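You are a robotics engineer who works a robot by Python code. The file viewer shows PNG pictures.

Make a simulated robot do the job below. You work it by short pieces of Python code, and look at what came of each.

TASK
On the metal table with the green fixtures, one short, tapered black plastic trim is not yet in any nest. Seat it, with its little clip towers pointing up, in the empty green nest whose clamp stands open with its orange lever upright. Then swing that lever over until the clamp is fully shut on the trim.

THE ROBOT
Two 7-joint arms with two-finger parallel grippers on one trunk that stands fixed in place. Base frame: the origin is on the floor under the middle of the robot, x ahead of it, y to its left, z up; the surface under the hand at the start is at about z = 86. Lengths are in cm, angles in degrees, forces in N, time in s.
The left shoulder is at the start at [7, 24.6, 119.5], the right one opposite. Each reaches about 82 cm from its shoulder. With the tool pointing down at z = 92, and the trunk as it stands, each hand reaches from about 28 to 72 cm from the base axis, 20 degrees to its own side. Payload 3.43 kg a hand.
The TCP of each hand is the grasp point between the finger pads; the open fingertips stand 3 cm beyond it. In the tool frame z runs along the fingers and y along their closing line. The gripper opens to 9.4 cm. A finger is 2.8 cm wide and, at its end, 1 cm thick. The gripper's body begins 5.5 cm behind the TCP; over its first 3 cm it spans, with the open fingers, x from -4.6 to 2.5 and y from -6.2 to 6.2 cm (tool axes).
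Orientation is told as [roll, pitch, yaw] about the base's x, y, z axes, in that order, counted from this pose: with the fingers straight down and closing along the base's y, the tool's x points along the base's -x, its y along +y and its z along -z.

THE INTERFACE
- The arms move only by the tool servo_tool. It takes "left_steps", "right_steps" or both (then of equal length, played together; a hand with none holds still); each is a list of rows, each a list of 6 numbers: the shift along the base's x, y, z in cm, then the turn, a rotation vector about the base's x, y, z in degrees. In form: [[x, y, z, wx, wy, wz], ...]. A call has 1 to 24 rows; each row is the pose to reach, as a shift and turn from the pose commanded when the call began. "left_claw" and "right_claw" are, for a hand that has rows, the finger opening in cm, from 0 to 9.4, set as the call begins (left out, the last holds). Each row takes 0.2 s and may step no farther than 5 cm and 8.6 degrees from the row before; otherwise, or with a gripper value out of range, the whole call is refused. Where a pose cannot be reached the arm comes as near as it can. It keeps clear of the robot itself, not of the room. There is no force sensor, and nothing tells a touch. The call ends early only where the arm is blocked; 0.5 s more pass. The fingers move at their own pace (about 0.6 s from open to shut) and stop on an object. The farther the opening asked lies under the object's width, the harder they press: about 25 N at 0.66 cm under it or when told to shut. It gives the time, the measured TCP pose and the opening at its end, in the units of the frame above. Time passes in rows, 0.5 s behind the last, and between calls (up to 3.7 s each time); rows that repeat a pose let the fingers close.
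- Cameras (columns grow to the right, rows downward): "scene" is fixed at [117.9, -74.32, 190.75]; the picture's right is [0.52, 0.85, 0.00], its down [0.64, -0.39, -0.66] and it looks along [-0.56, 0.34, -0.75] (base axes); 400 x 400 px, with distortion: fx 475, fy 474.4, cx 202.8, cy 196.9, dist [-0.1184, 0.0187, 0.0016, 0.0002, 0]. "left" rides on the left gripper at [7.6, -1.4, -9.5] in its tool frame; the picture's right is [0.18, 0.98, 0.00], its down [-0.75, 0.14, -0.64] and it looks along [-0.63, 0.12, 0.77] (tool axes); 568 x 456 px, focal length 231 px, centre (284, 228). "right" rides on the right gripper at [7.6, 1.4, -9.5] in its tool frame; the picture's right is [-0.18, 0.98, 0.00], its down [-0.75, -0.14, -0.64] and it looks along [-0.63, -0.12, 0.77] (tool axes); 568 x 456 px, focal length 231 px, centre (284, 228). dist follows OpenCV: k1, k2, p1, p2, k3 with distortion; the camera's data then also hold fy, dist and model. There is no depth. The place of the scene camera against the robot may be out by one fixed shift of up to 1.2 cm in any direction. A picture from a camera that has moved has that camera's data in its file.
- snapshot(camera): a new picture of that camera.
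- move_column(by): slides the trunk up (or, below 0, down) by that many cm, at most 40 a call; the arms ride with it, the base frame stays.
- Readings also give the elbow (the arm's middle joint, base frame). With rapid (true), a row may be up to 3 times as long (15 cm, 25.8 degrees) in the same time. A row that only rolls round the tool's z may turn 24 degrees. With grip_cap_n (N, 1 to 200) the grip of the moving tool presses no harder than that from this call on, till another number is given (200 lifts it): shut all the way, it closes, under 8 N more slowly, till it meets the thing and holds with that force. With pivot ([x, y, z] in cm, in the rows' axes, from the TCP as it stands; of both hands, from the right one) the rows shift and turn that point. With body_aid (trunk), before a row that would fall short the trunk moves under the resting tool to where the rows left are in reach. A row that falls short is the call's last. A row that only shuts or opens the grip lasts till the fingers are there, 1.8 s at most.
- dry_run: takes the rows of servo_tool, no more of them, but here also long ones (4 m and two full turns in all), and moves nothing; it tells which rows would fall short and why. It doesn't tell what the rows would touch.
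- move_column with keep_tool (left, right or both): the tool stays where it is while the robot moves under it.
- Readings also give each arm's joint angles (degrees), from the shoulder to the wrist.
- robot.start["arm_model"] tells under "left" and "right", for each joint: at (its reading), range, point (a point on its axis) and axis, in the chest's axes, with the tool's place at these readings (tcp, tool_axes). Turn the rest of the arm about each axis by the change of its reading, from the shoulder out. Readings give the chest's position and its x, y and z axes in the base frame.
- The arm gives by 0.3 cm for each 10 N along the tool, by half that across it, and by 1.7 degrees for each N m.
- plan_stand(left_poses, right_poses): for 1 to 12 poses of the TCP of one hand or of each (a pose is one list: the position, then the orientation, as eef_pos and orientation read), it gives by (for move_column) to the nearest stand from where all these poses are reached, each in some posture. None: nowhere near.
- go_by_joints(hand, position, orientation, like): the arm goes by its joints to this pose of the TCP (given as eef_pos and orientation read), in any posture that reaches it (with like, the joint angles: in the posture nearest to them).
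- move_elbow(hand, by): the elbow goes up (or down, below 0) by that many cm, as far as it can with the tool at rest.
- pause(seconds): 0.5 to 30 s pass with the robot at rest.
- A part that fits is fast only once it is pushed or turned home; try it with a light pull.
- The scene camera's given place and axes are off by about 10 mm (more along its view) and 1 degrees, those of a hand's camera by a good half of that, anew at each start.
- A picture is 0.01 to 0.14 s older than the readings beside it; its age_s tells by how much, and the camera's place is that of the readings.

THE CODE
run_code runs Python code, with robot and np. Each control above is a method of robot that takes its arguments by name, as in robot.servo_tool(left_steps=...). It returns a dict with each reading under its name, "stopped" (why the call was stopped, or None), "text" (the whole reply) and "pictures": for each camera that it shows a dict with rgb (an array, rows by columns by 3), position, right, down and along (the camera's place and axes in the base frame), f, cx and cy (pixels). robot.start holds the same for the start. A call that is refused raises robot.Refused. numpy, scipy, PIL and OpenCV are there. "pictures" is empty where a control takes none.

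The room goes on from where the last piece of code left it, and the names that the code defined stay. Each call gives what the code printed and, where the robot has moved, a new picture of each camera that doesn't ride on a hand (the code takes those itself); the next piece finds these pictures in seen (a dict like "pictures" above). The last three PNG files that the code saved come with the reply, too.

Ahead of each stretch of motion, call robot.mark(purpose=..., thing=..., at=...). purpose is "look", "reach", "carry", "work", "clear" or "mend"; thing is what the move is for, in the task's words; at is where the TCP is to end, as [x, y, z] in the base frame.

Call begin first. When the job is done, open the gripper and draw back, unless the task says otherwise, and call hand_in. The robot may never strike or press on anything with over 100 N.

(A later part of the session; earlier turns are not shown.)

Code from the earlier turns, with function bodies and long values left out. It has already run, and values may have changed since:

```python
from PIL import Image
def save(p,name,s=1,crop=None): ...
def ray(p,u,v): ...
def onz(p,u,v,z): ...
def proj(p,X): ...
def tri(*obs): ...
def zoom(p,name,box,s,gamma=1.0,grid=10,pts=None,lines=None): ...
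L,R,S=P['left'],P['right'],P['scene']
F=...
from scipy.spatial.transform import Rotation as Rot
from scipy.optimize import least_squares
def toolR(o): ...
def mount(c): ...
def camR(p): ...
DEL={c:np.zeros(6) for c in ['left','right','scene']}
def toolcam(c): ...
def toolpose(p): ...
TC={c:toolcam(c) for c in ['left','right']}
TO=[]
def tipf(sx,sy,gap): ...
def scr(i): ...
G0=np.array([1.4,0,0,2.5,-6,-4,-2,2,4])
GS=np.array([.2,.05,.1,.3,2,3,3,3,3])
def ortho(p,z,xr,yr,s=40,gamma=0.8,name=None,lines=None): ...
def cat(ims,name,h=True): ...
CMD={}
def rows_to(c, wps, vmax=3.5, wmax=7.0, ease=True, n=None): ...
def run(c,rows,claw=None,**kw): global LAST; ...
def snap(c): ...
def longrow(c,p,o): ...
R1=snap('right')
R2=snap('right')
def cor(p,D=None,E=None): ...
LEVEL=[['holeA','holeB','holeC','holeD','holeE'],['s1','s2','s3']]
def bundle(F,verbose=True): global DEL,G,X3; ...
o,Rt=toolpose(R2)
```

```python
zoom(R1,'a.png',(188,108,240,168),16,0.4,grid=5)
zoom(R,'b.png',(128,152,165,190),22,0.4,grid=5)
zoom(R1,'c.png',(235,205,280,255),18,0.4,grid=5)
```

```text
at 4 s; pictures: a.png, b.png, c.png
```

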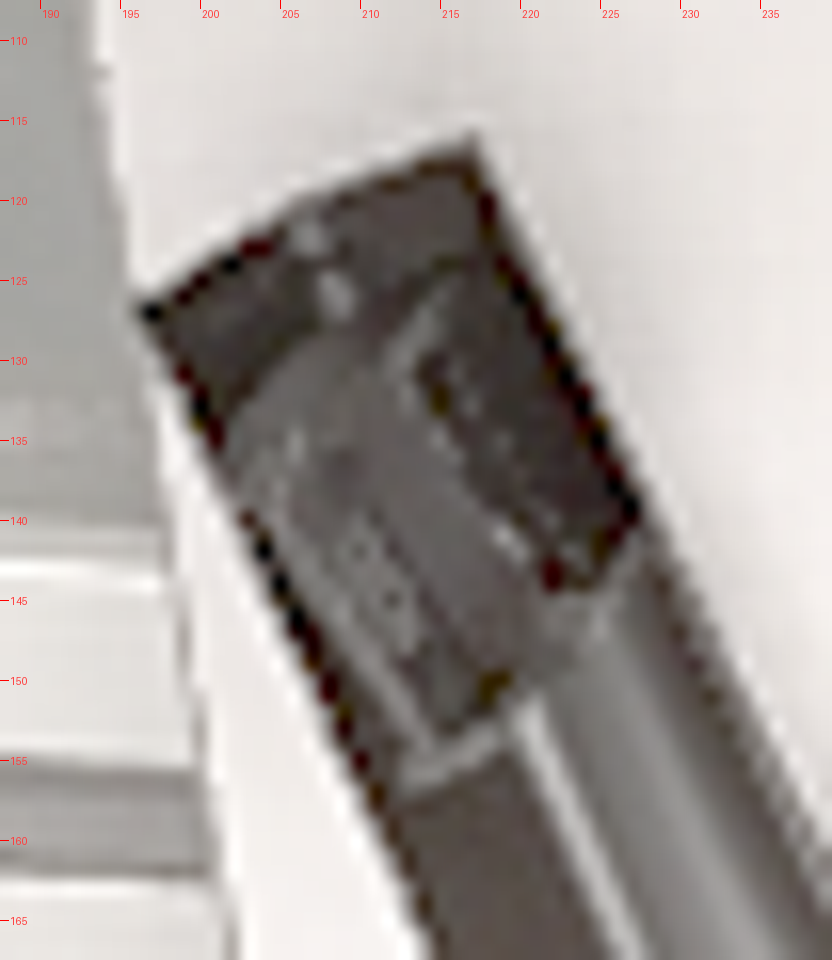

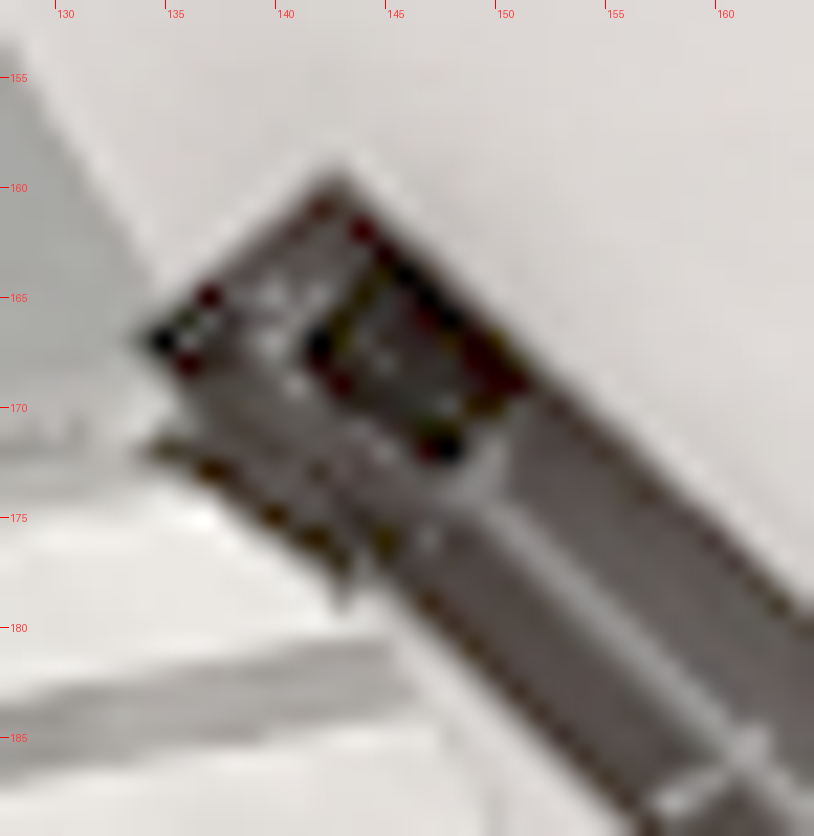

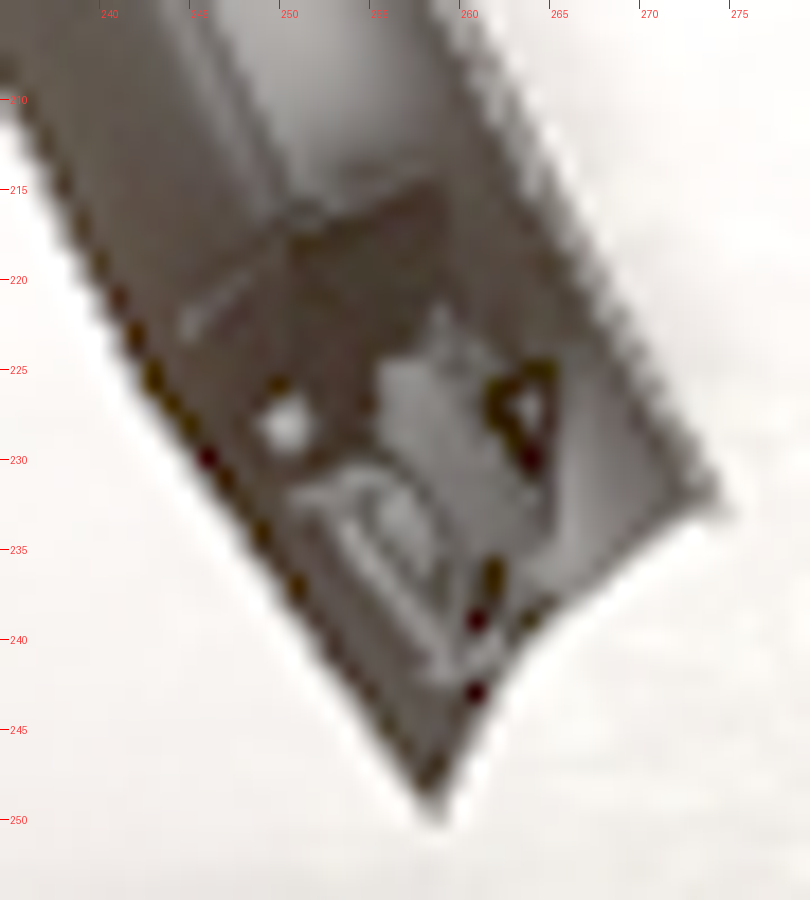

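```python
cR,cR1,cR2,cS,cL=[cor(p) for p in (R,R1,R2,S,L)]
o2,Rt2=toolpose(R2); o2=o2+R2['E'][:3]
T={'dh_nA':[(cR2,281,106.5),(cR1,211.7,129.5),(cR,139.5,167)],
'dh_wA':[(cR2,290,140.5),(cR1,223,148),(cR,148.5,174)],
'base_nA':[(cR2,281,99),(cR1,216,124)],
'bl_nB':[(cR2,264.5,119.5),(cR1,203,138.5),(cR,133.5,171.7),(cS,82,258.7)],
'bl_wB':[(cR2,275.5,150),(cR1,213,156.5),(cR,143,179)],
't2_w':[(cR2,305,276),(cR1,259,242)],
't2_n':[(cR2,299,262),(cR1,251,232)],
}
for k,ob in T.items():
    X,e=tri(*ob); print(k,X.round(2),(Rt2.T@(X-o2)).round(2),e)
```

```text
dh_nA [ 47.88 -65.57  88.14] [4.34 0.61 5.25] [0.03, 0.06, 0.04]
dh_wA [ 49.44 -64.78  88.1 ] [2.6 0.8 5.3] [0.06, 0.06, 0.01]
base_nA [ 47.8  -65.57  86.67] [4.41 0.64 6.72] [0.01, 0.01]
bl_nB [ 48.18 -66.15  89.43] [ 4.25 -0.03  3.95] [0.16, 0.08, 0.11, 0.05]
bl_wB [ 49.77 -65.51  89.15] [2.54 0.   4.25] [0.0, 0.03, 0.03]
t2_w [ 59.94 -61.46  88.97] [-8.4   0.21  4.46] [0.01, 0.01]
t2_n [ 58.39 -62.34  88.99] [-6.64 -0.06  4.44] [0.04, 0.04]
at 4 s; pictures: none, as the robot has not moved
```

```python
g=o2+Rt2@np.array([2.55,-0.11,0]); g[2]=89.85; g[1]-=0.05
print(g)
robot.mark(purpose='reach',thing='short tapered black trim',at=[float(x) for x in g])
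r=run('right',rows_to('right',[(g+[0.3,0.1,1.8],toolR([0,0,18.4])),(g,toolR([0,0,18.1]))],vmax=1.3),claw=3.8)
R3=snap('right'); save(R3,'a.png',2)
zoom(R3,'b.png',(220,110,350,330),5,0.5)
o,Rt=toolpose(R3)
for k in ['nA','nB','nM','wA','wB','kink']: print(k,(Rt.T@(X3[k]-o)).round(2),proj(cor(R3),X3[k]).round(1))
```

```text
[ 49.7934006  -65.68718272  89.85      ]
stopped None pos [49.83, -65.69, 89.77] ori [0.1, -0.3, 17.9] gap 3.83 cmd [ 49.79 -65.69  89.85] elbow [22.28, -49.46, 119.32] J [96.4, 62.8, 49.4, 43.4, 95.6, 81.8, 112.7]
snap right [ 49.82 -65.53  89.77] [ 0.05 -0.15 17.84]
nA [2.49 0.87 3.44] [[292.3 154.1]]
nB [ 2.31 -1.01  2.33] [[254.7 174. ]]
nM [ 2.34 -0.39  3.91] [[268.8 157.8]]
wA [-12.04   2.27   3.35] [[334.2 309.2]]
wB [-13.65  -0.27   2.38] [[308.6 331.3]]
kink [-9.31 -0.94  2.36] [[293.9 306.3]]
at 5 s; pictures: scene, a.png, b.png
```

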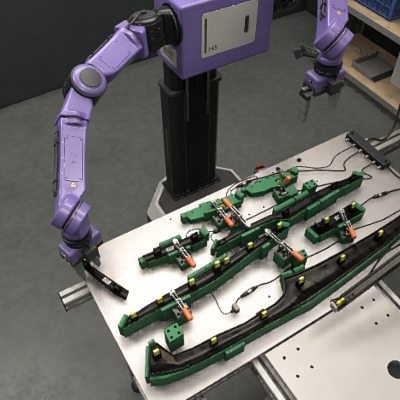

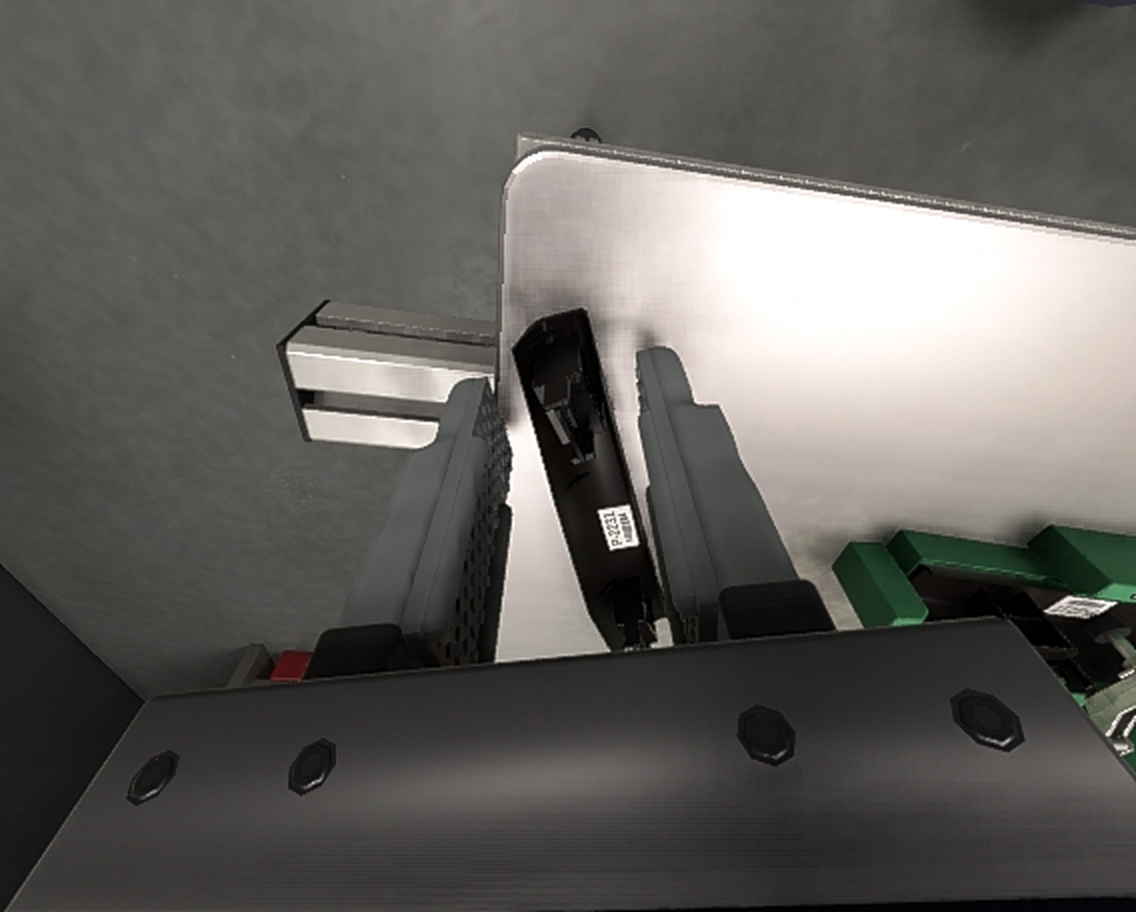

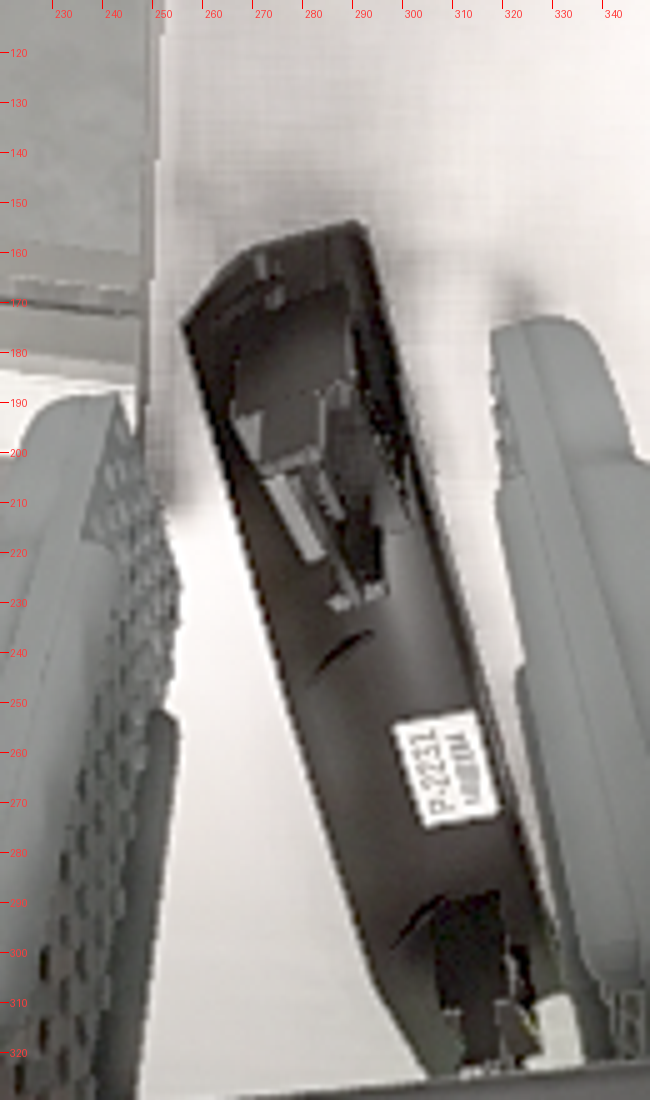

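```python
r=run('right',[[0,0,0,0,0,0]],claw=0.0,grip_cap_n=20)
R4=snap('right'); S4=snap('scene')
zoom(R4,'b.png',(220,110,350,330),5,0.5)
cat([Image.fromarray(p['rgb']).crop((65,235,145,310)).resize((640,600),Image.BICUBIC) for p in (S,S4)],'a.png')
```

```text
stopped None pos [49.8, -65.72, 89.81] ori [0.2, -0.3, 17.9] gap 1.88 cmd [ 49.79 -65.69  89.85] elbow [22.28, -49.46, 119.32] J [96.4, 62.8, 49.4, 43.2, 95.7, 81.9, 112.5]
snap right [ 49.79 -65.56  89.81] [ 0.13 -0.17 17.82]
at 7 s; pictures: scene, b.png, a.png
```

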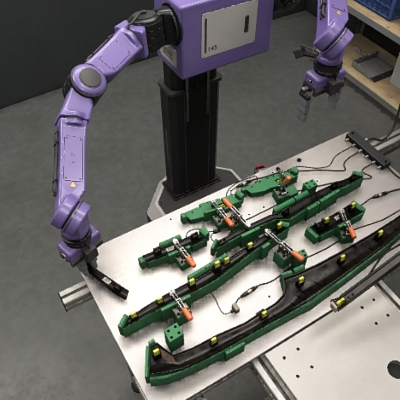

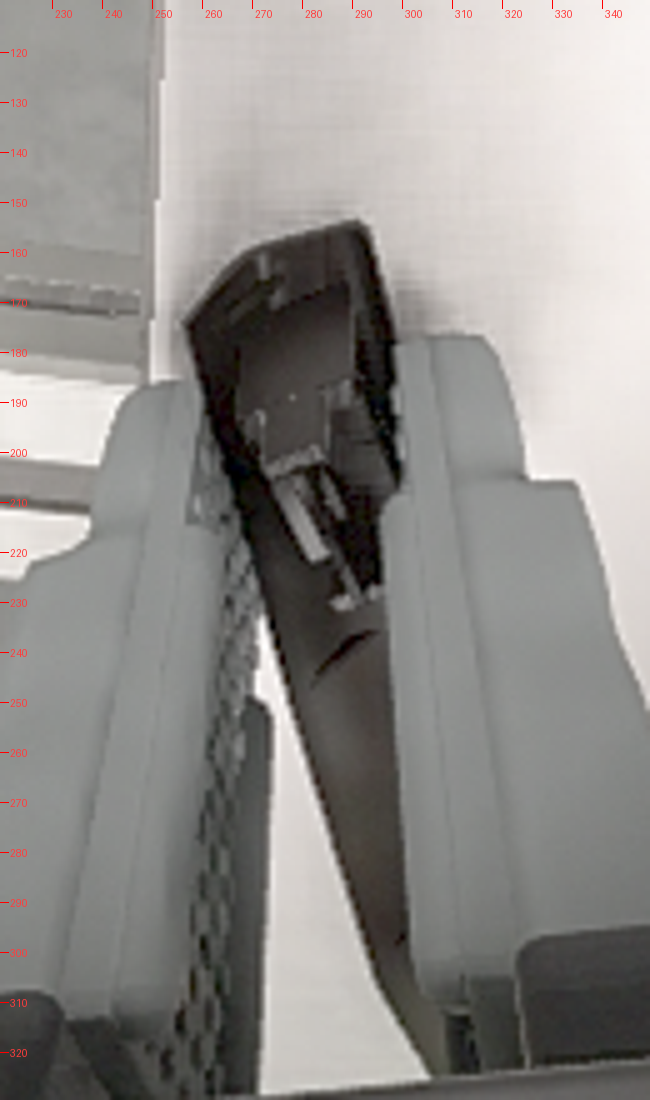

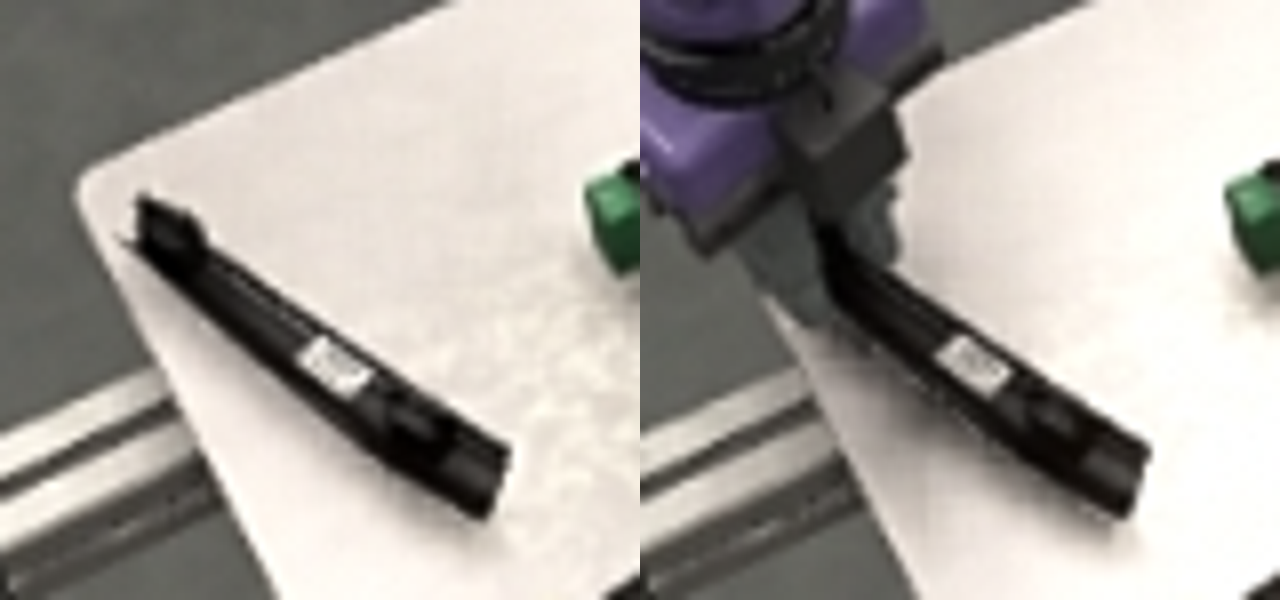

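```python
zoom(R,'a.png',(490,95,560,140),16,0.9,grid=5)
zoom(L,'b.png',(205,65,275,125),16,0.9,grid=5)
zoom(R,'c1.png',(405,105,445,140),16,0.9,grid=5)
zoom(L,'c2.png',(100,38,145,80),14,0.9,grid=5)
cat([Image.open('c1.png'),Image.open('c2.png')],'c.png')
import os; os.remove('c1.png'); os.remove('c2.png')
```

```text
at 7 s; pictures: a.png, b.png, c.png
```

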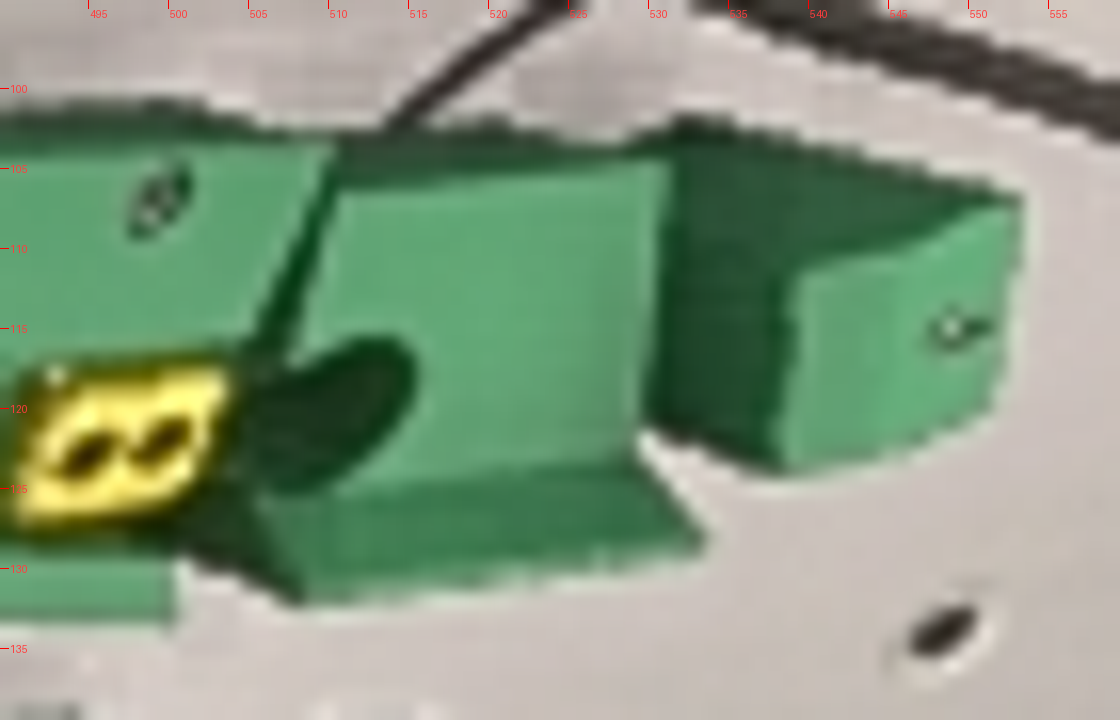

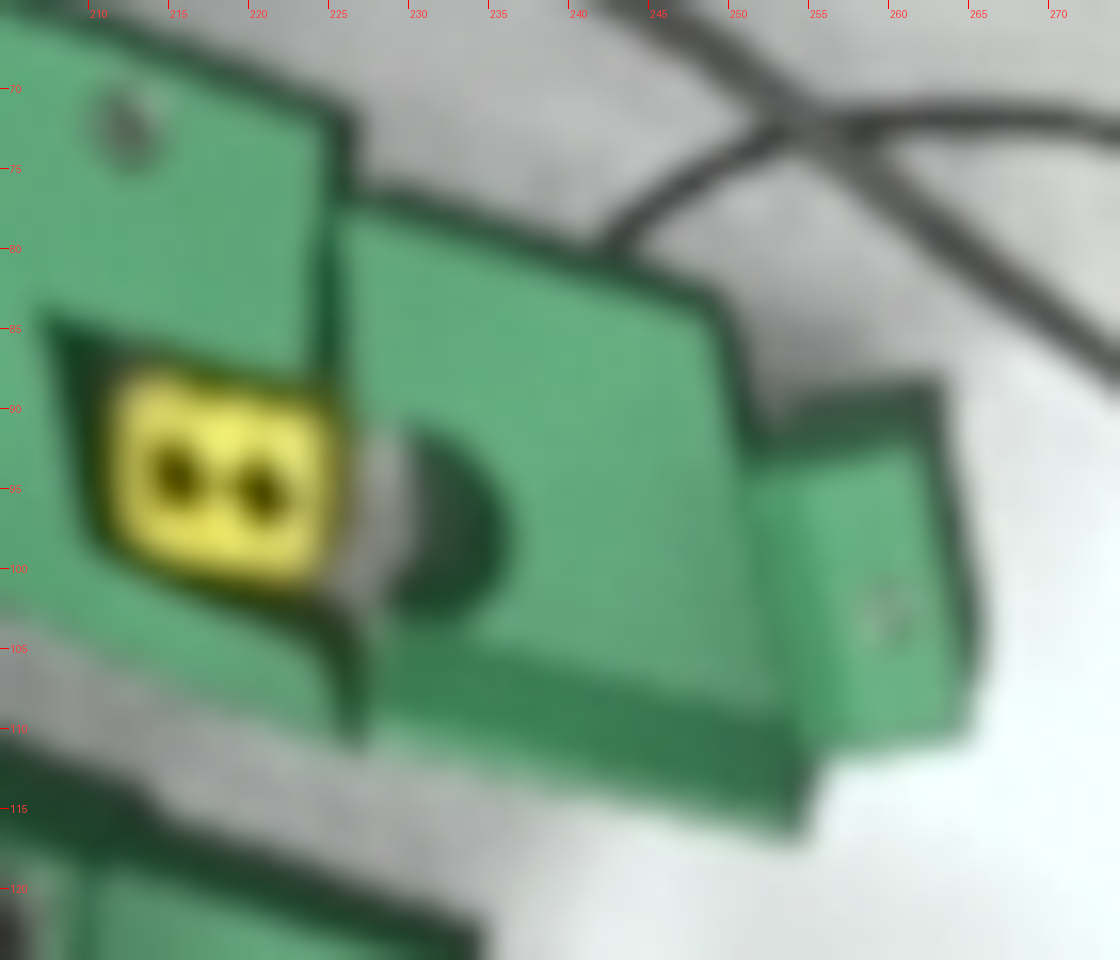

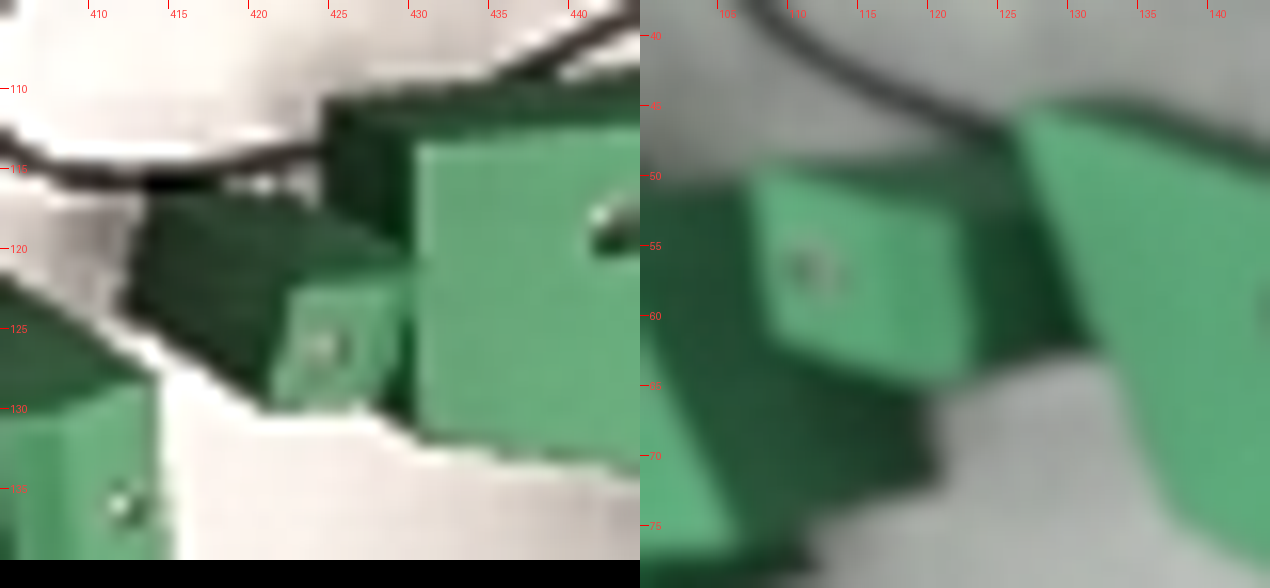

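```python
N={'wb_in_near':[(R,539.2,111.5),(L,250.8,93.7)],
'wb_in_far':[(R,537.8,124),(L,255,112)],
'wb_top_near':[(R,545.5,110),(L,254.5,93.5)],
'wb_top_far':[(R,545,123),(L,257.8,112)],
'wb_out_near':[(R,553.5,107.2),(L,261.5,91.5)],
'wb_out_far':[(R,551.5,120),(L,265,110.8)],
'pad_near_w':[(R,531.3,104.3),(L,248.7,84.5)],
'pad_near_n':[(R,510.7,106.5),(L,226,77.7)],
'lip_bot_w':[(R,529.3,123),(L,254,110)],
'lip_top_w':[(R,533.8,128.8),(L,254.8,117.3)],
'lip_top_n':[(R,508.5,132.3),(L,227.5,110.5)],
'lip_bot_n':[(R,505.3,126),(L,228,103.5)],
'pl_n_near':[(R,430.3,113.3),(L,126.3,45)],
'pl_n_far':[(R,430.3,132),(L,137.5,74.5)],
'nb_out_near':[(R,422.7,122.5),(L,107.2,49.3)],
'nb_out_far':[(R,421,130.3),(L,108.7,62)],
'nb_in_near':[(R,430,121.3),(L,122.3,52.5)],
'nb_in_far':[(R,428.7,129),(L,123.6,64.5)],
}
NX={}
for k,ob in N.items():
    X,e=tri(*[(cor(p),u,v) for p,u,v in ob]); NX[k]=X; print(k,X.round(2),e)
for u,v in [(531,102),(529.5,121)]: print(onz(cR,u,v,86).round(2))
for u,v in [(132.5,63),(128,48)]: print(onz(cL,u,v,86).round(2))
# trim in the tool frame (from the last two pictures)
o4,Rt4=toolpose(R4)
TK=['nA','wA','wB','kink','nB']
obs4={'nA':(292.5,153.5),'nB':(256,174),'kink':(295,306.5)}
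for k,uv in obs4.items(): print(k,proj(cor(R4),X3[k]).round(1),uv,(onz(cor(R4),*uv,X3[k][2])-X3[k]).round(2))
```

```text
wb_in_near [50.44 -2.05 89.29] [0.03, 0.03]
wb_in_far [52.43 -1.31 89.22] [0.03, 0.03]
wb_top_near [50.26 -1.57 89.61] [0.02, 0.02]
wb_top_far [52.2  -0.91 89.82] [0.03, 0.03]
wb_out_near [49.94 -0.74 89.73] [0.1, 0.1]
wb_out_far [ 5.196e+01 -1.000e-02  8.966e+01] [0.01, 0.01]
pad_near_w [49.67 -2.52 88.04] [0.0, 0.0]
pad_near_n [49.45 -5.4  88.02] [0.01, 0.01]
lip_bot_w [52.53 -1.56 88.05] [0.0, 0.0]
lip_top_w [53.19 -1.3  88.94] [0.0, 0.0]
lip_top_n [53.02 -4.96 88.97] [0.02, 0.02]
lip_bot_n [52.34 -5.07 88.06] [0.02, 0.02]
pl_n_near [ 48.26 -17.03  87.92] [0.03, 0.03]
pl_n_far [ 51.16 -16.41  87.88] [0.02, 0.02]
nb_out_near [ 48.93 -18.59  89.25] [0.0, 0.0]
nb_out_far [ 50.08 -18.69  89.37] [0.05, 0.05]
nb_in_near [ 49.07 -17.26  88.74] [0.07, 0.07]
nb_in_far [ 50.2  -17.31  88.91] [0.03, 0.03]
[50.07 -0.86 86.  ]
[53.12  0.25 86.  ]
[ 50.34 -17.72  86.  ]
[ 48.81 -17.91  86.  ]
nA [[292.7 154.5]] (292.5, 153.5) [-0.05 -0.02  0.  ]
nB [[255.3 174.2]] (256, 174) [-0.02  0.03  0.  ]
kink [[294.2 306. ]] (295, 306.5) [0.06 0.07 0.  ]
at 7 s; pictures: none, as the robot has not moved
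```

```python
o4,Rt4=toolpose(R4)
TRIM={k:Rt4.T@(X3[k]-o4) for k in ['nA','wA','wB','kink','nB','nM','l1','l2','l3','l4','label']}
robot.mark(purpose='carry',thing='short tapered black trim',at=[50.4,-14.6,91.8])
g=CMD['right'][0].copy()
rows=rows_to('right',[(g+[0,0.1,3.5],toolR([0,0,18.1])),([49.4,-63.5,99],toolR([0,0,21])),([48.8,-57,102],toolR([0,0,31])),([46.5,-30,102],toolR([0,0,73])),([46.7,-21,98.5],toolR([0,0,78.3]))],vmax=3.5)
print(len(rows),robot.dry_run(right_steps=rows)['text'])
r=run('right',rows)
R5=snap('right'); L5=snap('left'); S5=snap('scene')
save(R5,'a.png',2); save(L5,'b.png',2)
```

```text
19 every row is in reach
stopped None pos [46.76, -21.0, 98.44] ori [0.2, 0.1, 78.0] gap 1.88 cmd [ 46.7 -21.   98.5] elbow [26.07, -45.14, 127.4] J [118.1, 49.9, 54.2, 112.1, 77.6, 84.7, 132.0]
snap right [ 46.61 -21.03  98.41] [ 0.15  0.23 78.05]
snap left [ 51.32   2.61 112.57] [ 0.02  0.01 -0.06]
at 11 s; pictures: scene, a.png, b.png
```

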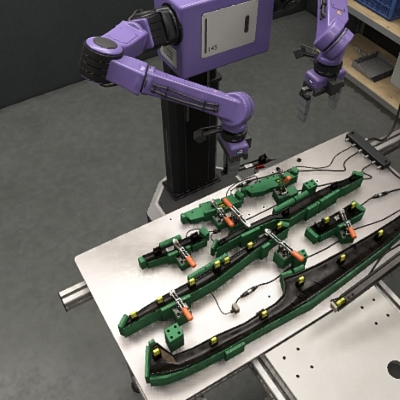

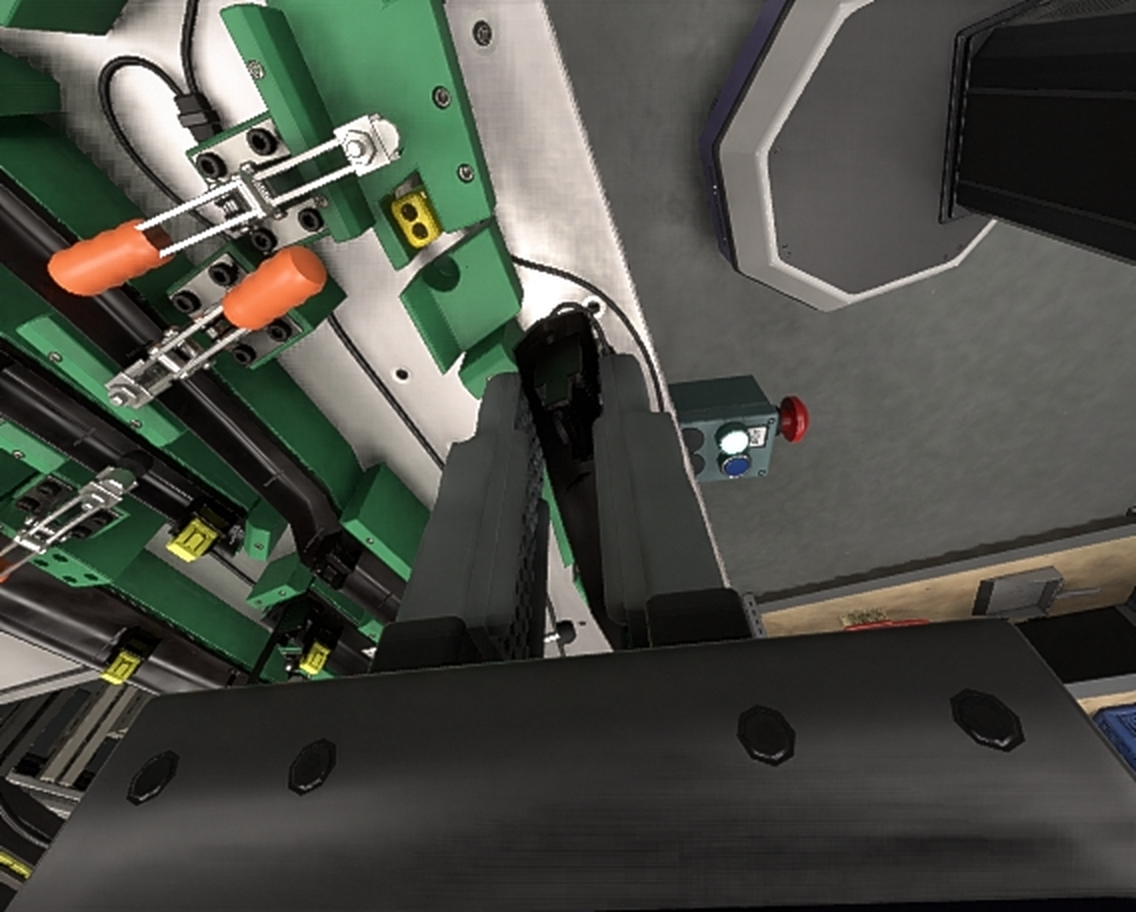

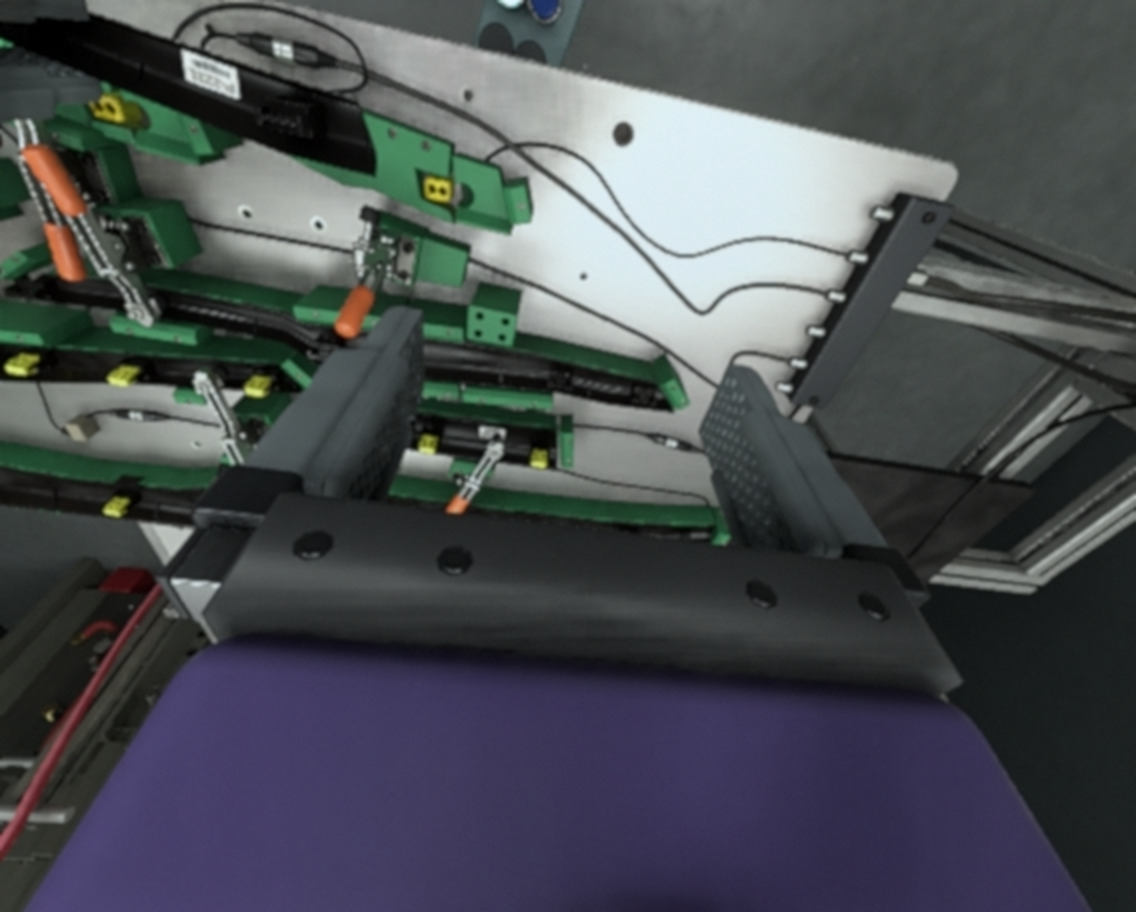

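```python
def trimw(p):
    o,Rt=toolpose(p); o=o+p.get('E',np.zeros(6))[:3]
    return {k:o+Rt@v for k,v in TRIM.items()}
def outl(q,W): return [proj(q,[W[k] for k in TK+TK[:1]]),proj(q,[W[k] for k in ['l1','l2','l3','l4','l1']])]
W=trimw(R5)
zoom(L5,'a.png',(0,0,220,110),5,0.6,lines=outl(cor(L5),W))
zoom(R5,'b.png',(90,0,320,220),5,0.7,pts=proj(cor(R5),[X3[k] for k in ['holeB','holeC','m5','m6']]+[W['nA'],W['nB']]))
zoom(S5,'c.png',(225,140,305,210),12,0.7,lines=outl(cor(S5),W))
```

```text
at 11 s; pictures: a.png, b.png, c.png
```

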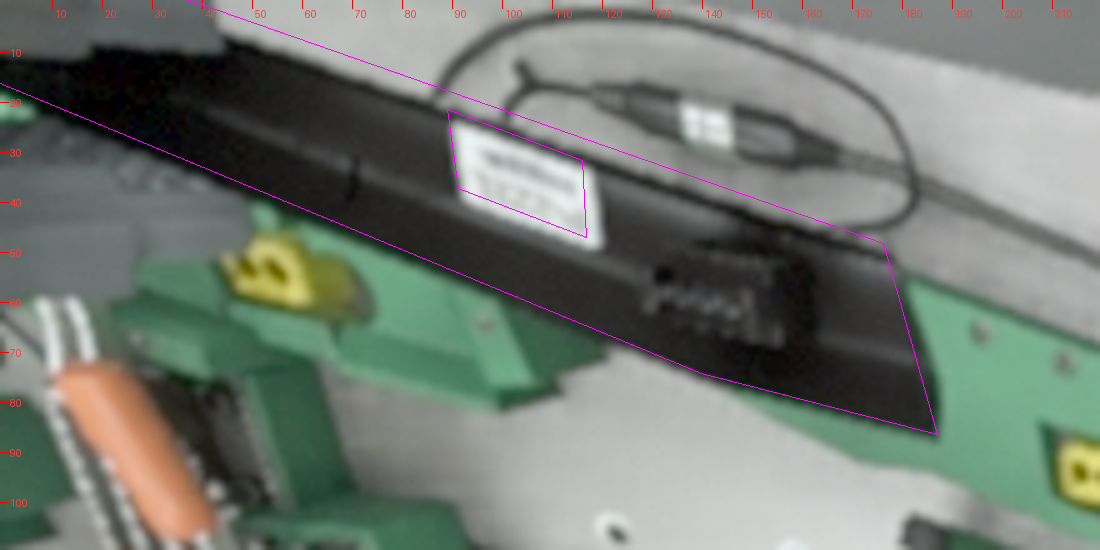

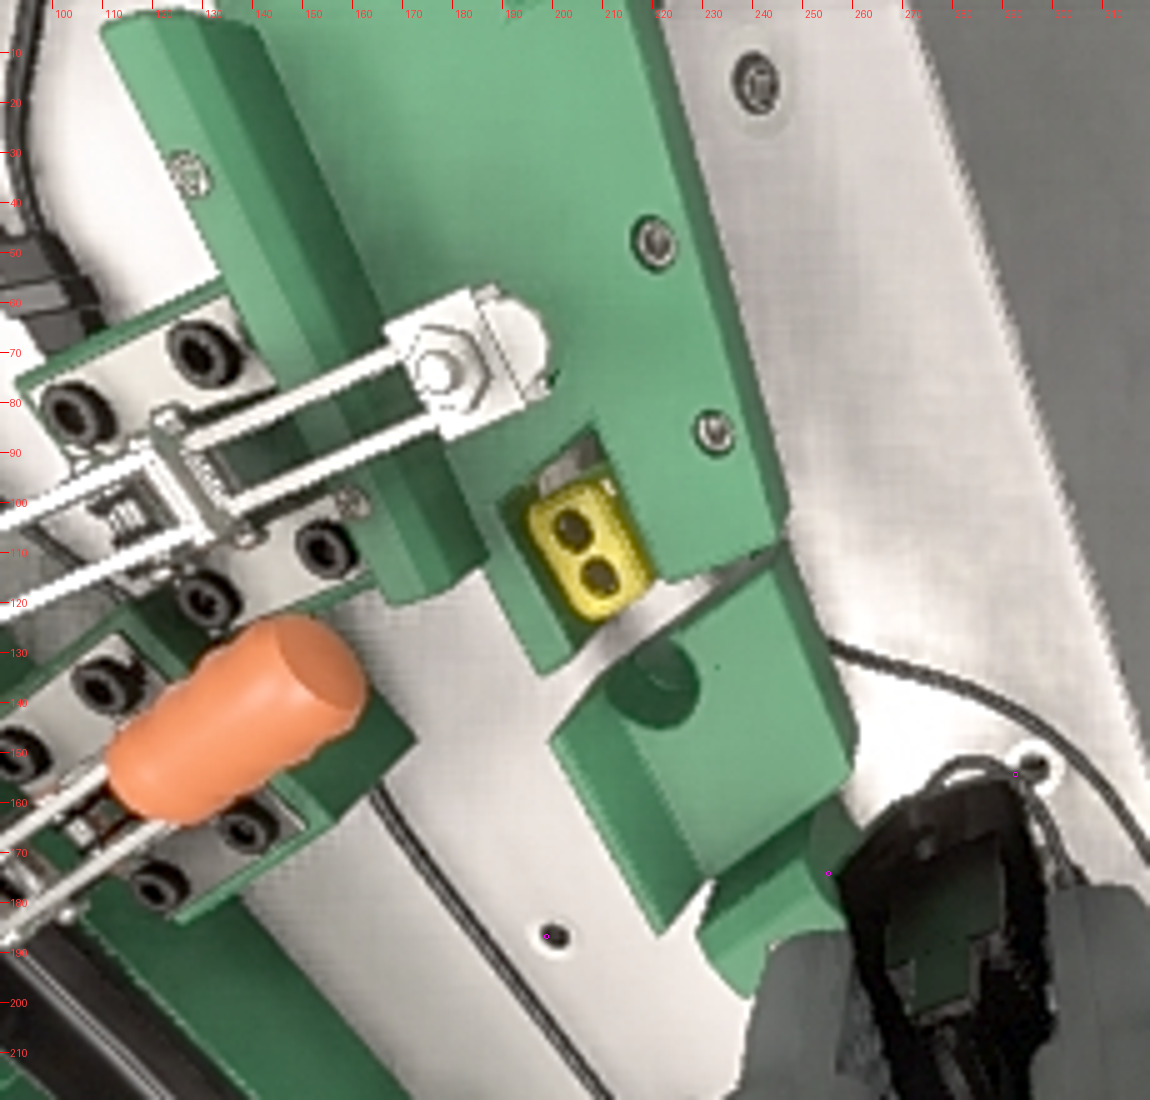

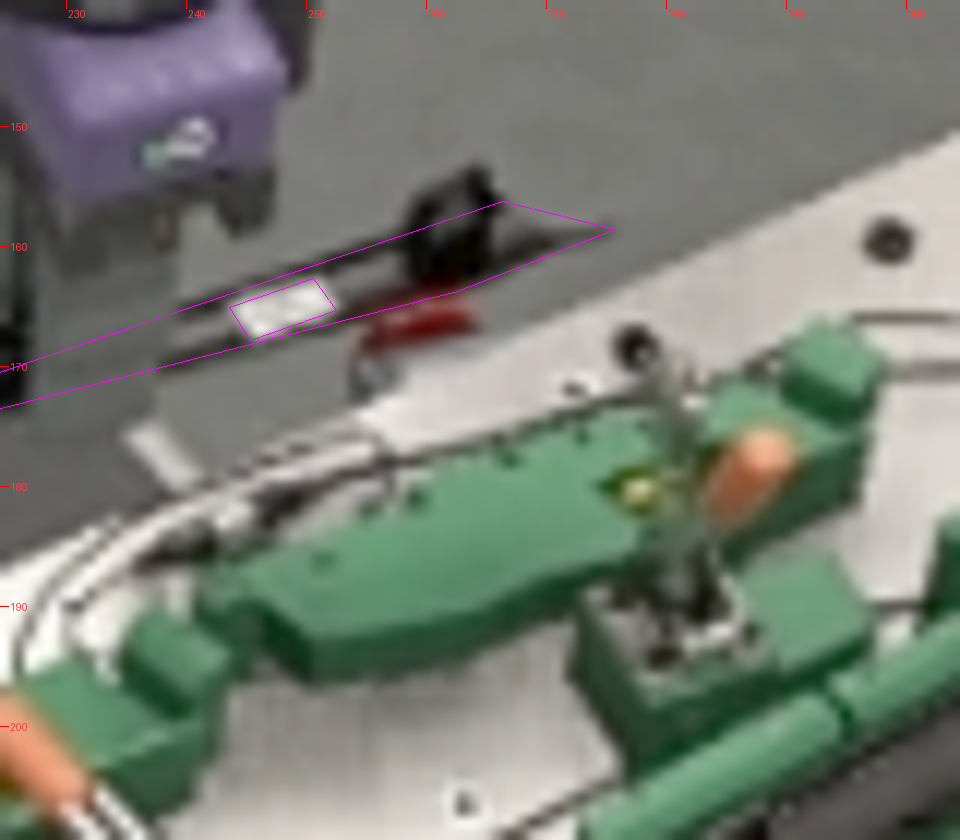

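```python
F['holeB'].append((R5,200.5,186.8))
F['holeF']=[(R,342.7,112.5),(R5,241,16.2)]
F['n2']=[(R,352.5,126),(R5,220.6,48)]
F['n3']=[(R,365.4,125.7),(R5,232.5,86)]
F['ny1']=[(R,366.6,140.8),(R5,204,105.8)]
F['ny2']=[(R,370.8,140.3),(R5,209.6,114.6)]
F['ns']=[(R,341,156.6),(R5,127.2,34.4)]
F['nc1']=[(R,346.5,162.4),(R5,131,70.5)]
F['nc2']=[(R,345.6,173.2),(R5,105,82.2)]
F['m1']=[(R,219.6,197.8),(R1,334.6,220.6),(R2,421.4,256.8)]
for k,uv in {'nA':(292.2,153.6),'nB':(255.6,174),'l1':(298.3,253.6),'l2':(314.3,251.4),'l3':(319.8,272.4),'l4':(304.5,275.5),'kink':(294.5,306.5)}.items(): F[k].append((R3,*uv))
LEVEL=[['holeA','holeB','holeC','holeD','holeE','holeF'],['s1','s2','s3','n2','n3','m6']]
bundle(F)
zoom(R5,'a.png',(10,40,210,220),5.5,0.9)
zoom(L,'b.png',(0,20,130,170),7,0.8)
```

```text
left [-0.04 -0.01  0.    0.08 -0.02  0.02]
right [ 0.02  0.04  0.02 -0.04  0.01  0.06]
scene [ 0.   -0.   -0.   -0.02  0.01 -0.  ]
right [ 0.03 -0.02 -0.   -0.   -0.04 -0.04]
right [-0.06  0.03 -0.07  0.08  0.05 -0.  ]
right [ 0.04 -0.03  0.05 -0.06  0.02  0.03]
right [-0.   -0.01 -0.    0.03 -0.01  0.  ]
cost 26.97819784347842
left [-0.15  0.41 -0.36 -0.24 -0.17  0.03]
right [-0.04 -0.6   1.6   0.49  0.2  -0.04]
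scene [ 0.04  0.87  0.33 -0.94  0.42 -0.22]
G [ 1.34  0.07 -0.01  2.44 -6.36 -3.84 -2.1   2.14  3.89] [[-0.3, -0.5], [-0.4, 0.8], [-0.2, -0.2], [0.5, -0.3], [-0.1, 0.6], [1.0, 1.0], [-1.7, -0.3], [0.1, -0.3], [0.1, 0.4], [0.1, -0.0], [-0.0, 0.0], [-0.2, -0.2], [-0.0, -0.5], [-0.1, -0.2], [0.1, 0.1], [0.3, 0.5], [0.2, 0.1], [0.2, 0.1], [0.1, -0.2]]
holeA [46.22 -4.92 86.05] [[0.1, -0.2], [-0.0, 0.3], [-0.1, -0.1]]
holeB [ 55.85 -20.33  86.05] [[-0.1, 0.1], [-0.3, -0.2], [0.2, 0.0], [0.1, 0.1]]
holeC [ 55.7  -15.32  86.05] [[0.0, 0.2], [0.1, -0.1], [-0.4, 0.0]]
holeD [55.87  4.45 86.05] [[0.1, 0.1], [-0.1, -0.0], [-0.1, -0.3]]
s1 [ 49.23 -14.92  88.1 ] [[-0.1, -0.0], [0.2, -0.1], [0.1, 0.4]]
s2 [48.78 -9.06 88.1 ] [[-0.1, -0.1], [0.1, 0.0], [0.1, 0.3]]
s3 [49.05 -7.07 88.11] [[0.1, -0.1], [-0.1, 0.2], [-0.1, -0.2]]
e1 [ 49.41 -18.18  89.44] [[0.0, -0.0], [-0.0, 0.0]]
e2 [50.96 -0.76 89.8 ] [[-0.0, 0.0], [0.0, -0.0]]
y1 [51.43 -6.74 88.01] [[-0.0, 0.0], [0.0, -0.0]]
y2 [51.43 -6.06 87.99] [[-0.0, 0.1], [0.0, -0.1]]
tip [57.7  -9.72 96.89] [[0.0, -0.6], [-0.0, 0.6], [0.4, 0.0]]
pad [51.8  -8.66 94.62] [[-0.0, 0.3], [-0.0, -0.3], [-0.1, -0.1]]
label [ 55.01 -63.03  86.38] [[-0.1, 0.0], [0.0, -0.0], [0.1, -0.1], [-0.1, 0.1]]
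holeE [ 46.08 -39.83  86.06] [[0.0, -0.0], [0.0, 0.1], [-0.0, -0.0]]
holeF [ 46.06 -29.77  86.05] [[0.2, -0.1], [-0.1, -0.0]]
nA [ 47.14 -65.47  86.31] [[-0.1, -0.2], [0.2, 0.1], [-0.4, -0.2], [0.2, 0.1]]
nB [ 47.88 -67.19  87.51] [[-0.2, 0.1], [0.3, -0.1], [0.2, -0.1], [0.1, 0.1], [-0.2, -0.0]]
wA [ 60.54 -59.65  86.52] [[-0.0, -0.0], [0.1, 0.1], [-0.1, -0.1]]
wB [ 62.85 -61.58  87.49] [[-0.3, 0.1], [0.0, 0.3], [0.1, -0.2]]
kink [ 58.91 -63.55  87.53] [[-0.2, 0.5], [0.3, -0.3], [-0.1, -0.0]]
l1 [ 54.21 -63.97  86.32] [[0.4, 0.2], [-0.2, -0.5], [0.1, -0.0], [-0.1, 0.2]]
l2 [ 53.79 -62.9   86.35] [[-0.1, 0.3], [0.1, 0.0], [0.1, -0.4], [-0.2, 0.2], [0.2, -0.0]]
l3 [ 55.83 -62.06  86.44] [[-0.1, -0.1], [-0.1, -0.1], [0.0, 0.1], [-0.1, 0.2], [0.0, -0.2]]
l4 [ 56.24 -63.16  86.52] [[-0.0, -0.1], [-0.1, 0.2], [0.1, 0.0], [-0.0, -0.1]]
nM [ 47.67 -66.61  85.91] [[0.0, 0.1], [-0.0, -0.1]]
m1 [ 55.84 -53.43  89.35] [[0.3, 0.1], [-0.3, -0.4], [0.1, 0.2]]
m2 [ 53.58 -45.72  88.71] [[-0.0, -0.1], [-0.0, 0.1]]
m3 [ 53.74 -42.41  88.76] [[-0.0, -0.1], [-0.0, 0.0]]
m4 [ 56.33 -35.12  89.65] [[-0.0, -0.0], [-0.0, 0.0]]
m5 [ 48.79 -37.33  89.22] [[0.0, 0.3], [0.0, -0.1]]
m6 [ 48.42 -34.28  88.1 ] [[-0.1, -0.1], [0.0, 0.1]]
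n2 [ 47.74 -28.75  88.11] [[-0.2, -0.2], [-0.1, 0.1]]
n3 [ 48.09 -26.71  88.1 ] [[0.1, -0.1], [-0.1, -0.0]]
ny1 [ 50.61 -26.41  87.99] [[0.0, 0.1], [0.0, -0.0]]
ny2 [ 50.53 -25.79  88.14] [[0.0, -0.3], [-0.1, 0.0]]
ns [ 51.58 -31.02  90.22] [[0.1, 0.3], [0.1, -0.1]]
nc1 [ 53.35 -29.89  88.87] [[0.0, 0.1], [0.0, -0.0]]
nc2 [ 55.4  -30.05  88.83] [[0.1, 0.2], [0.0, -0.0]]
at 11 s; pictures: a.png, b.png
```

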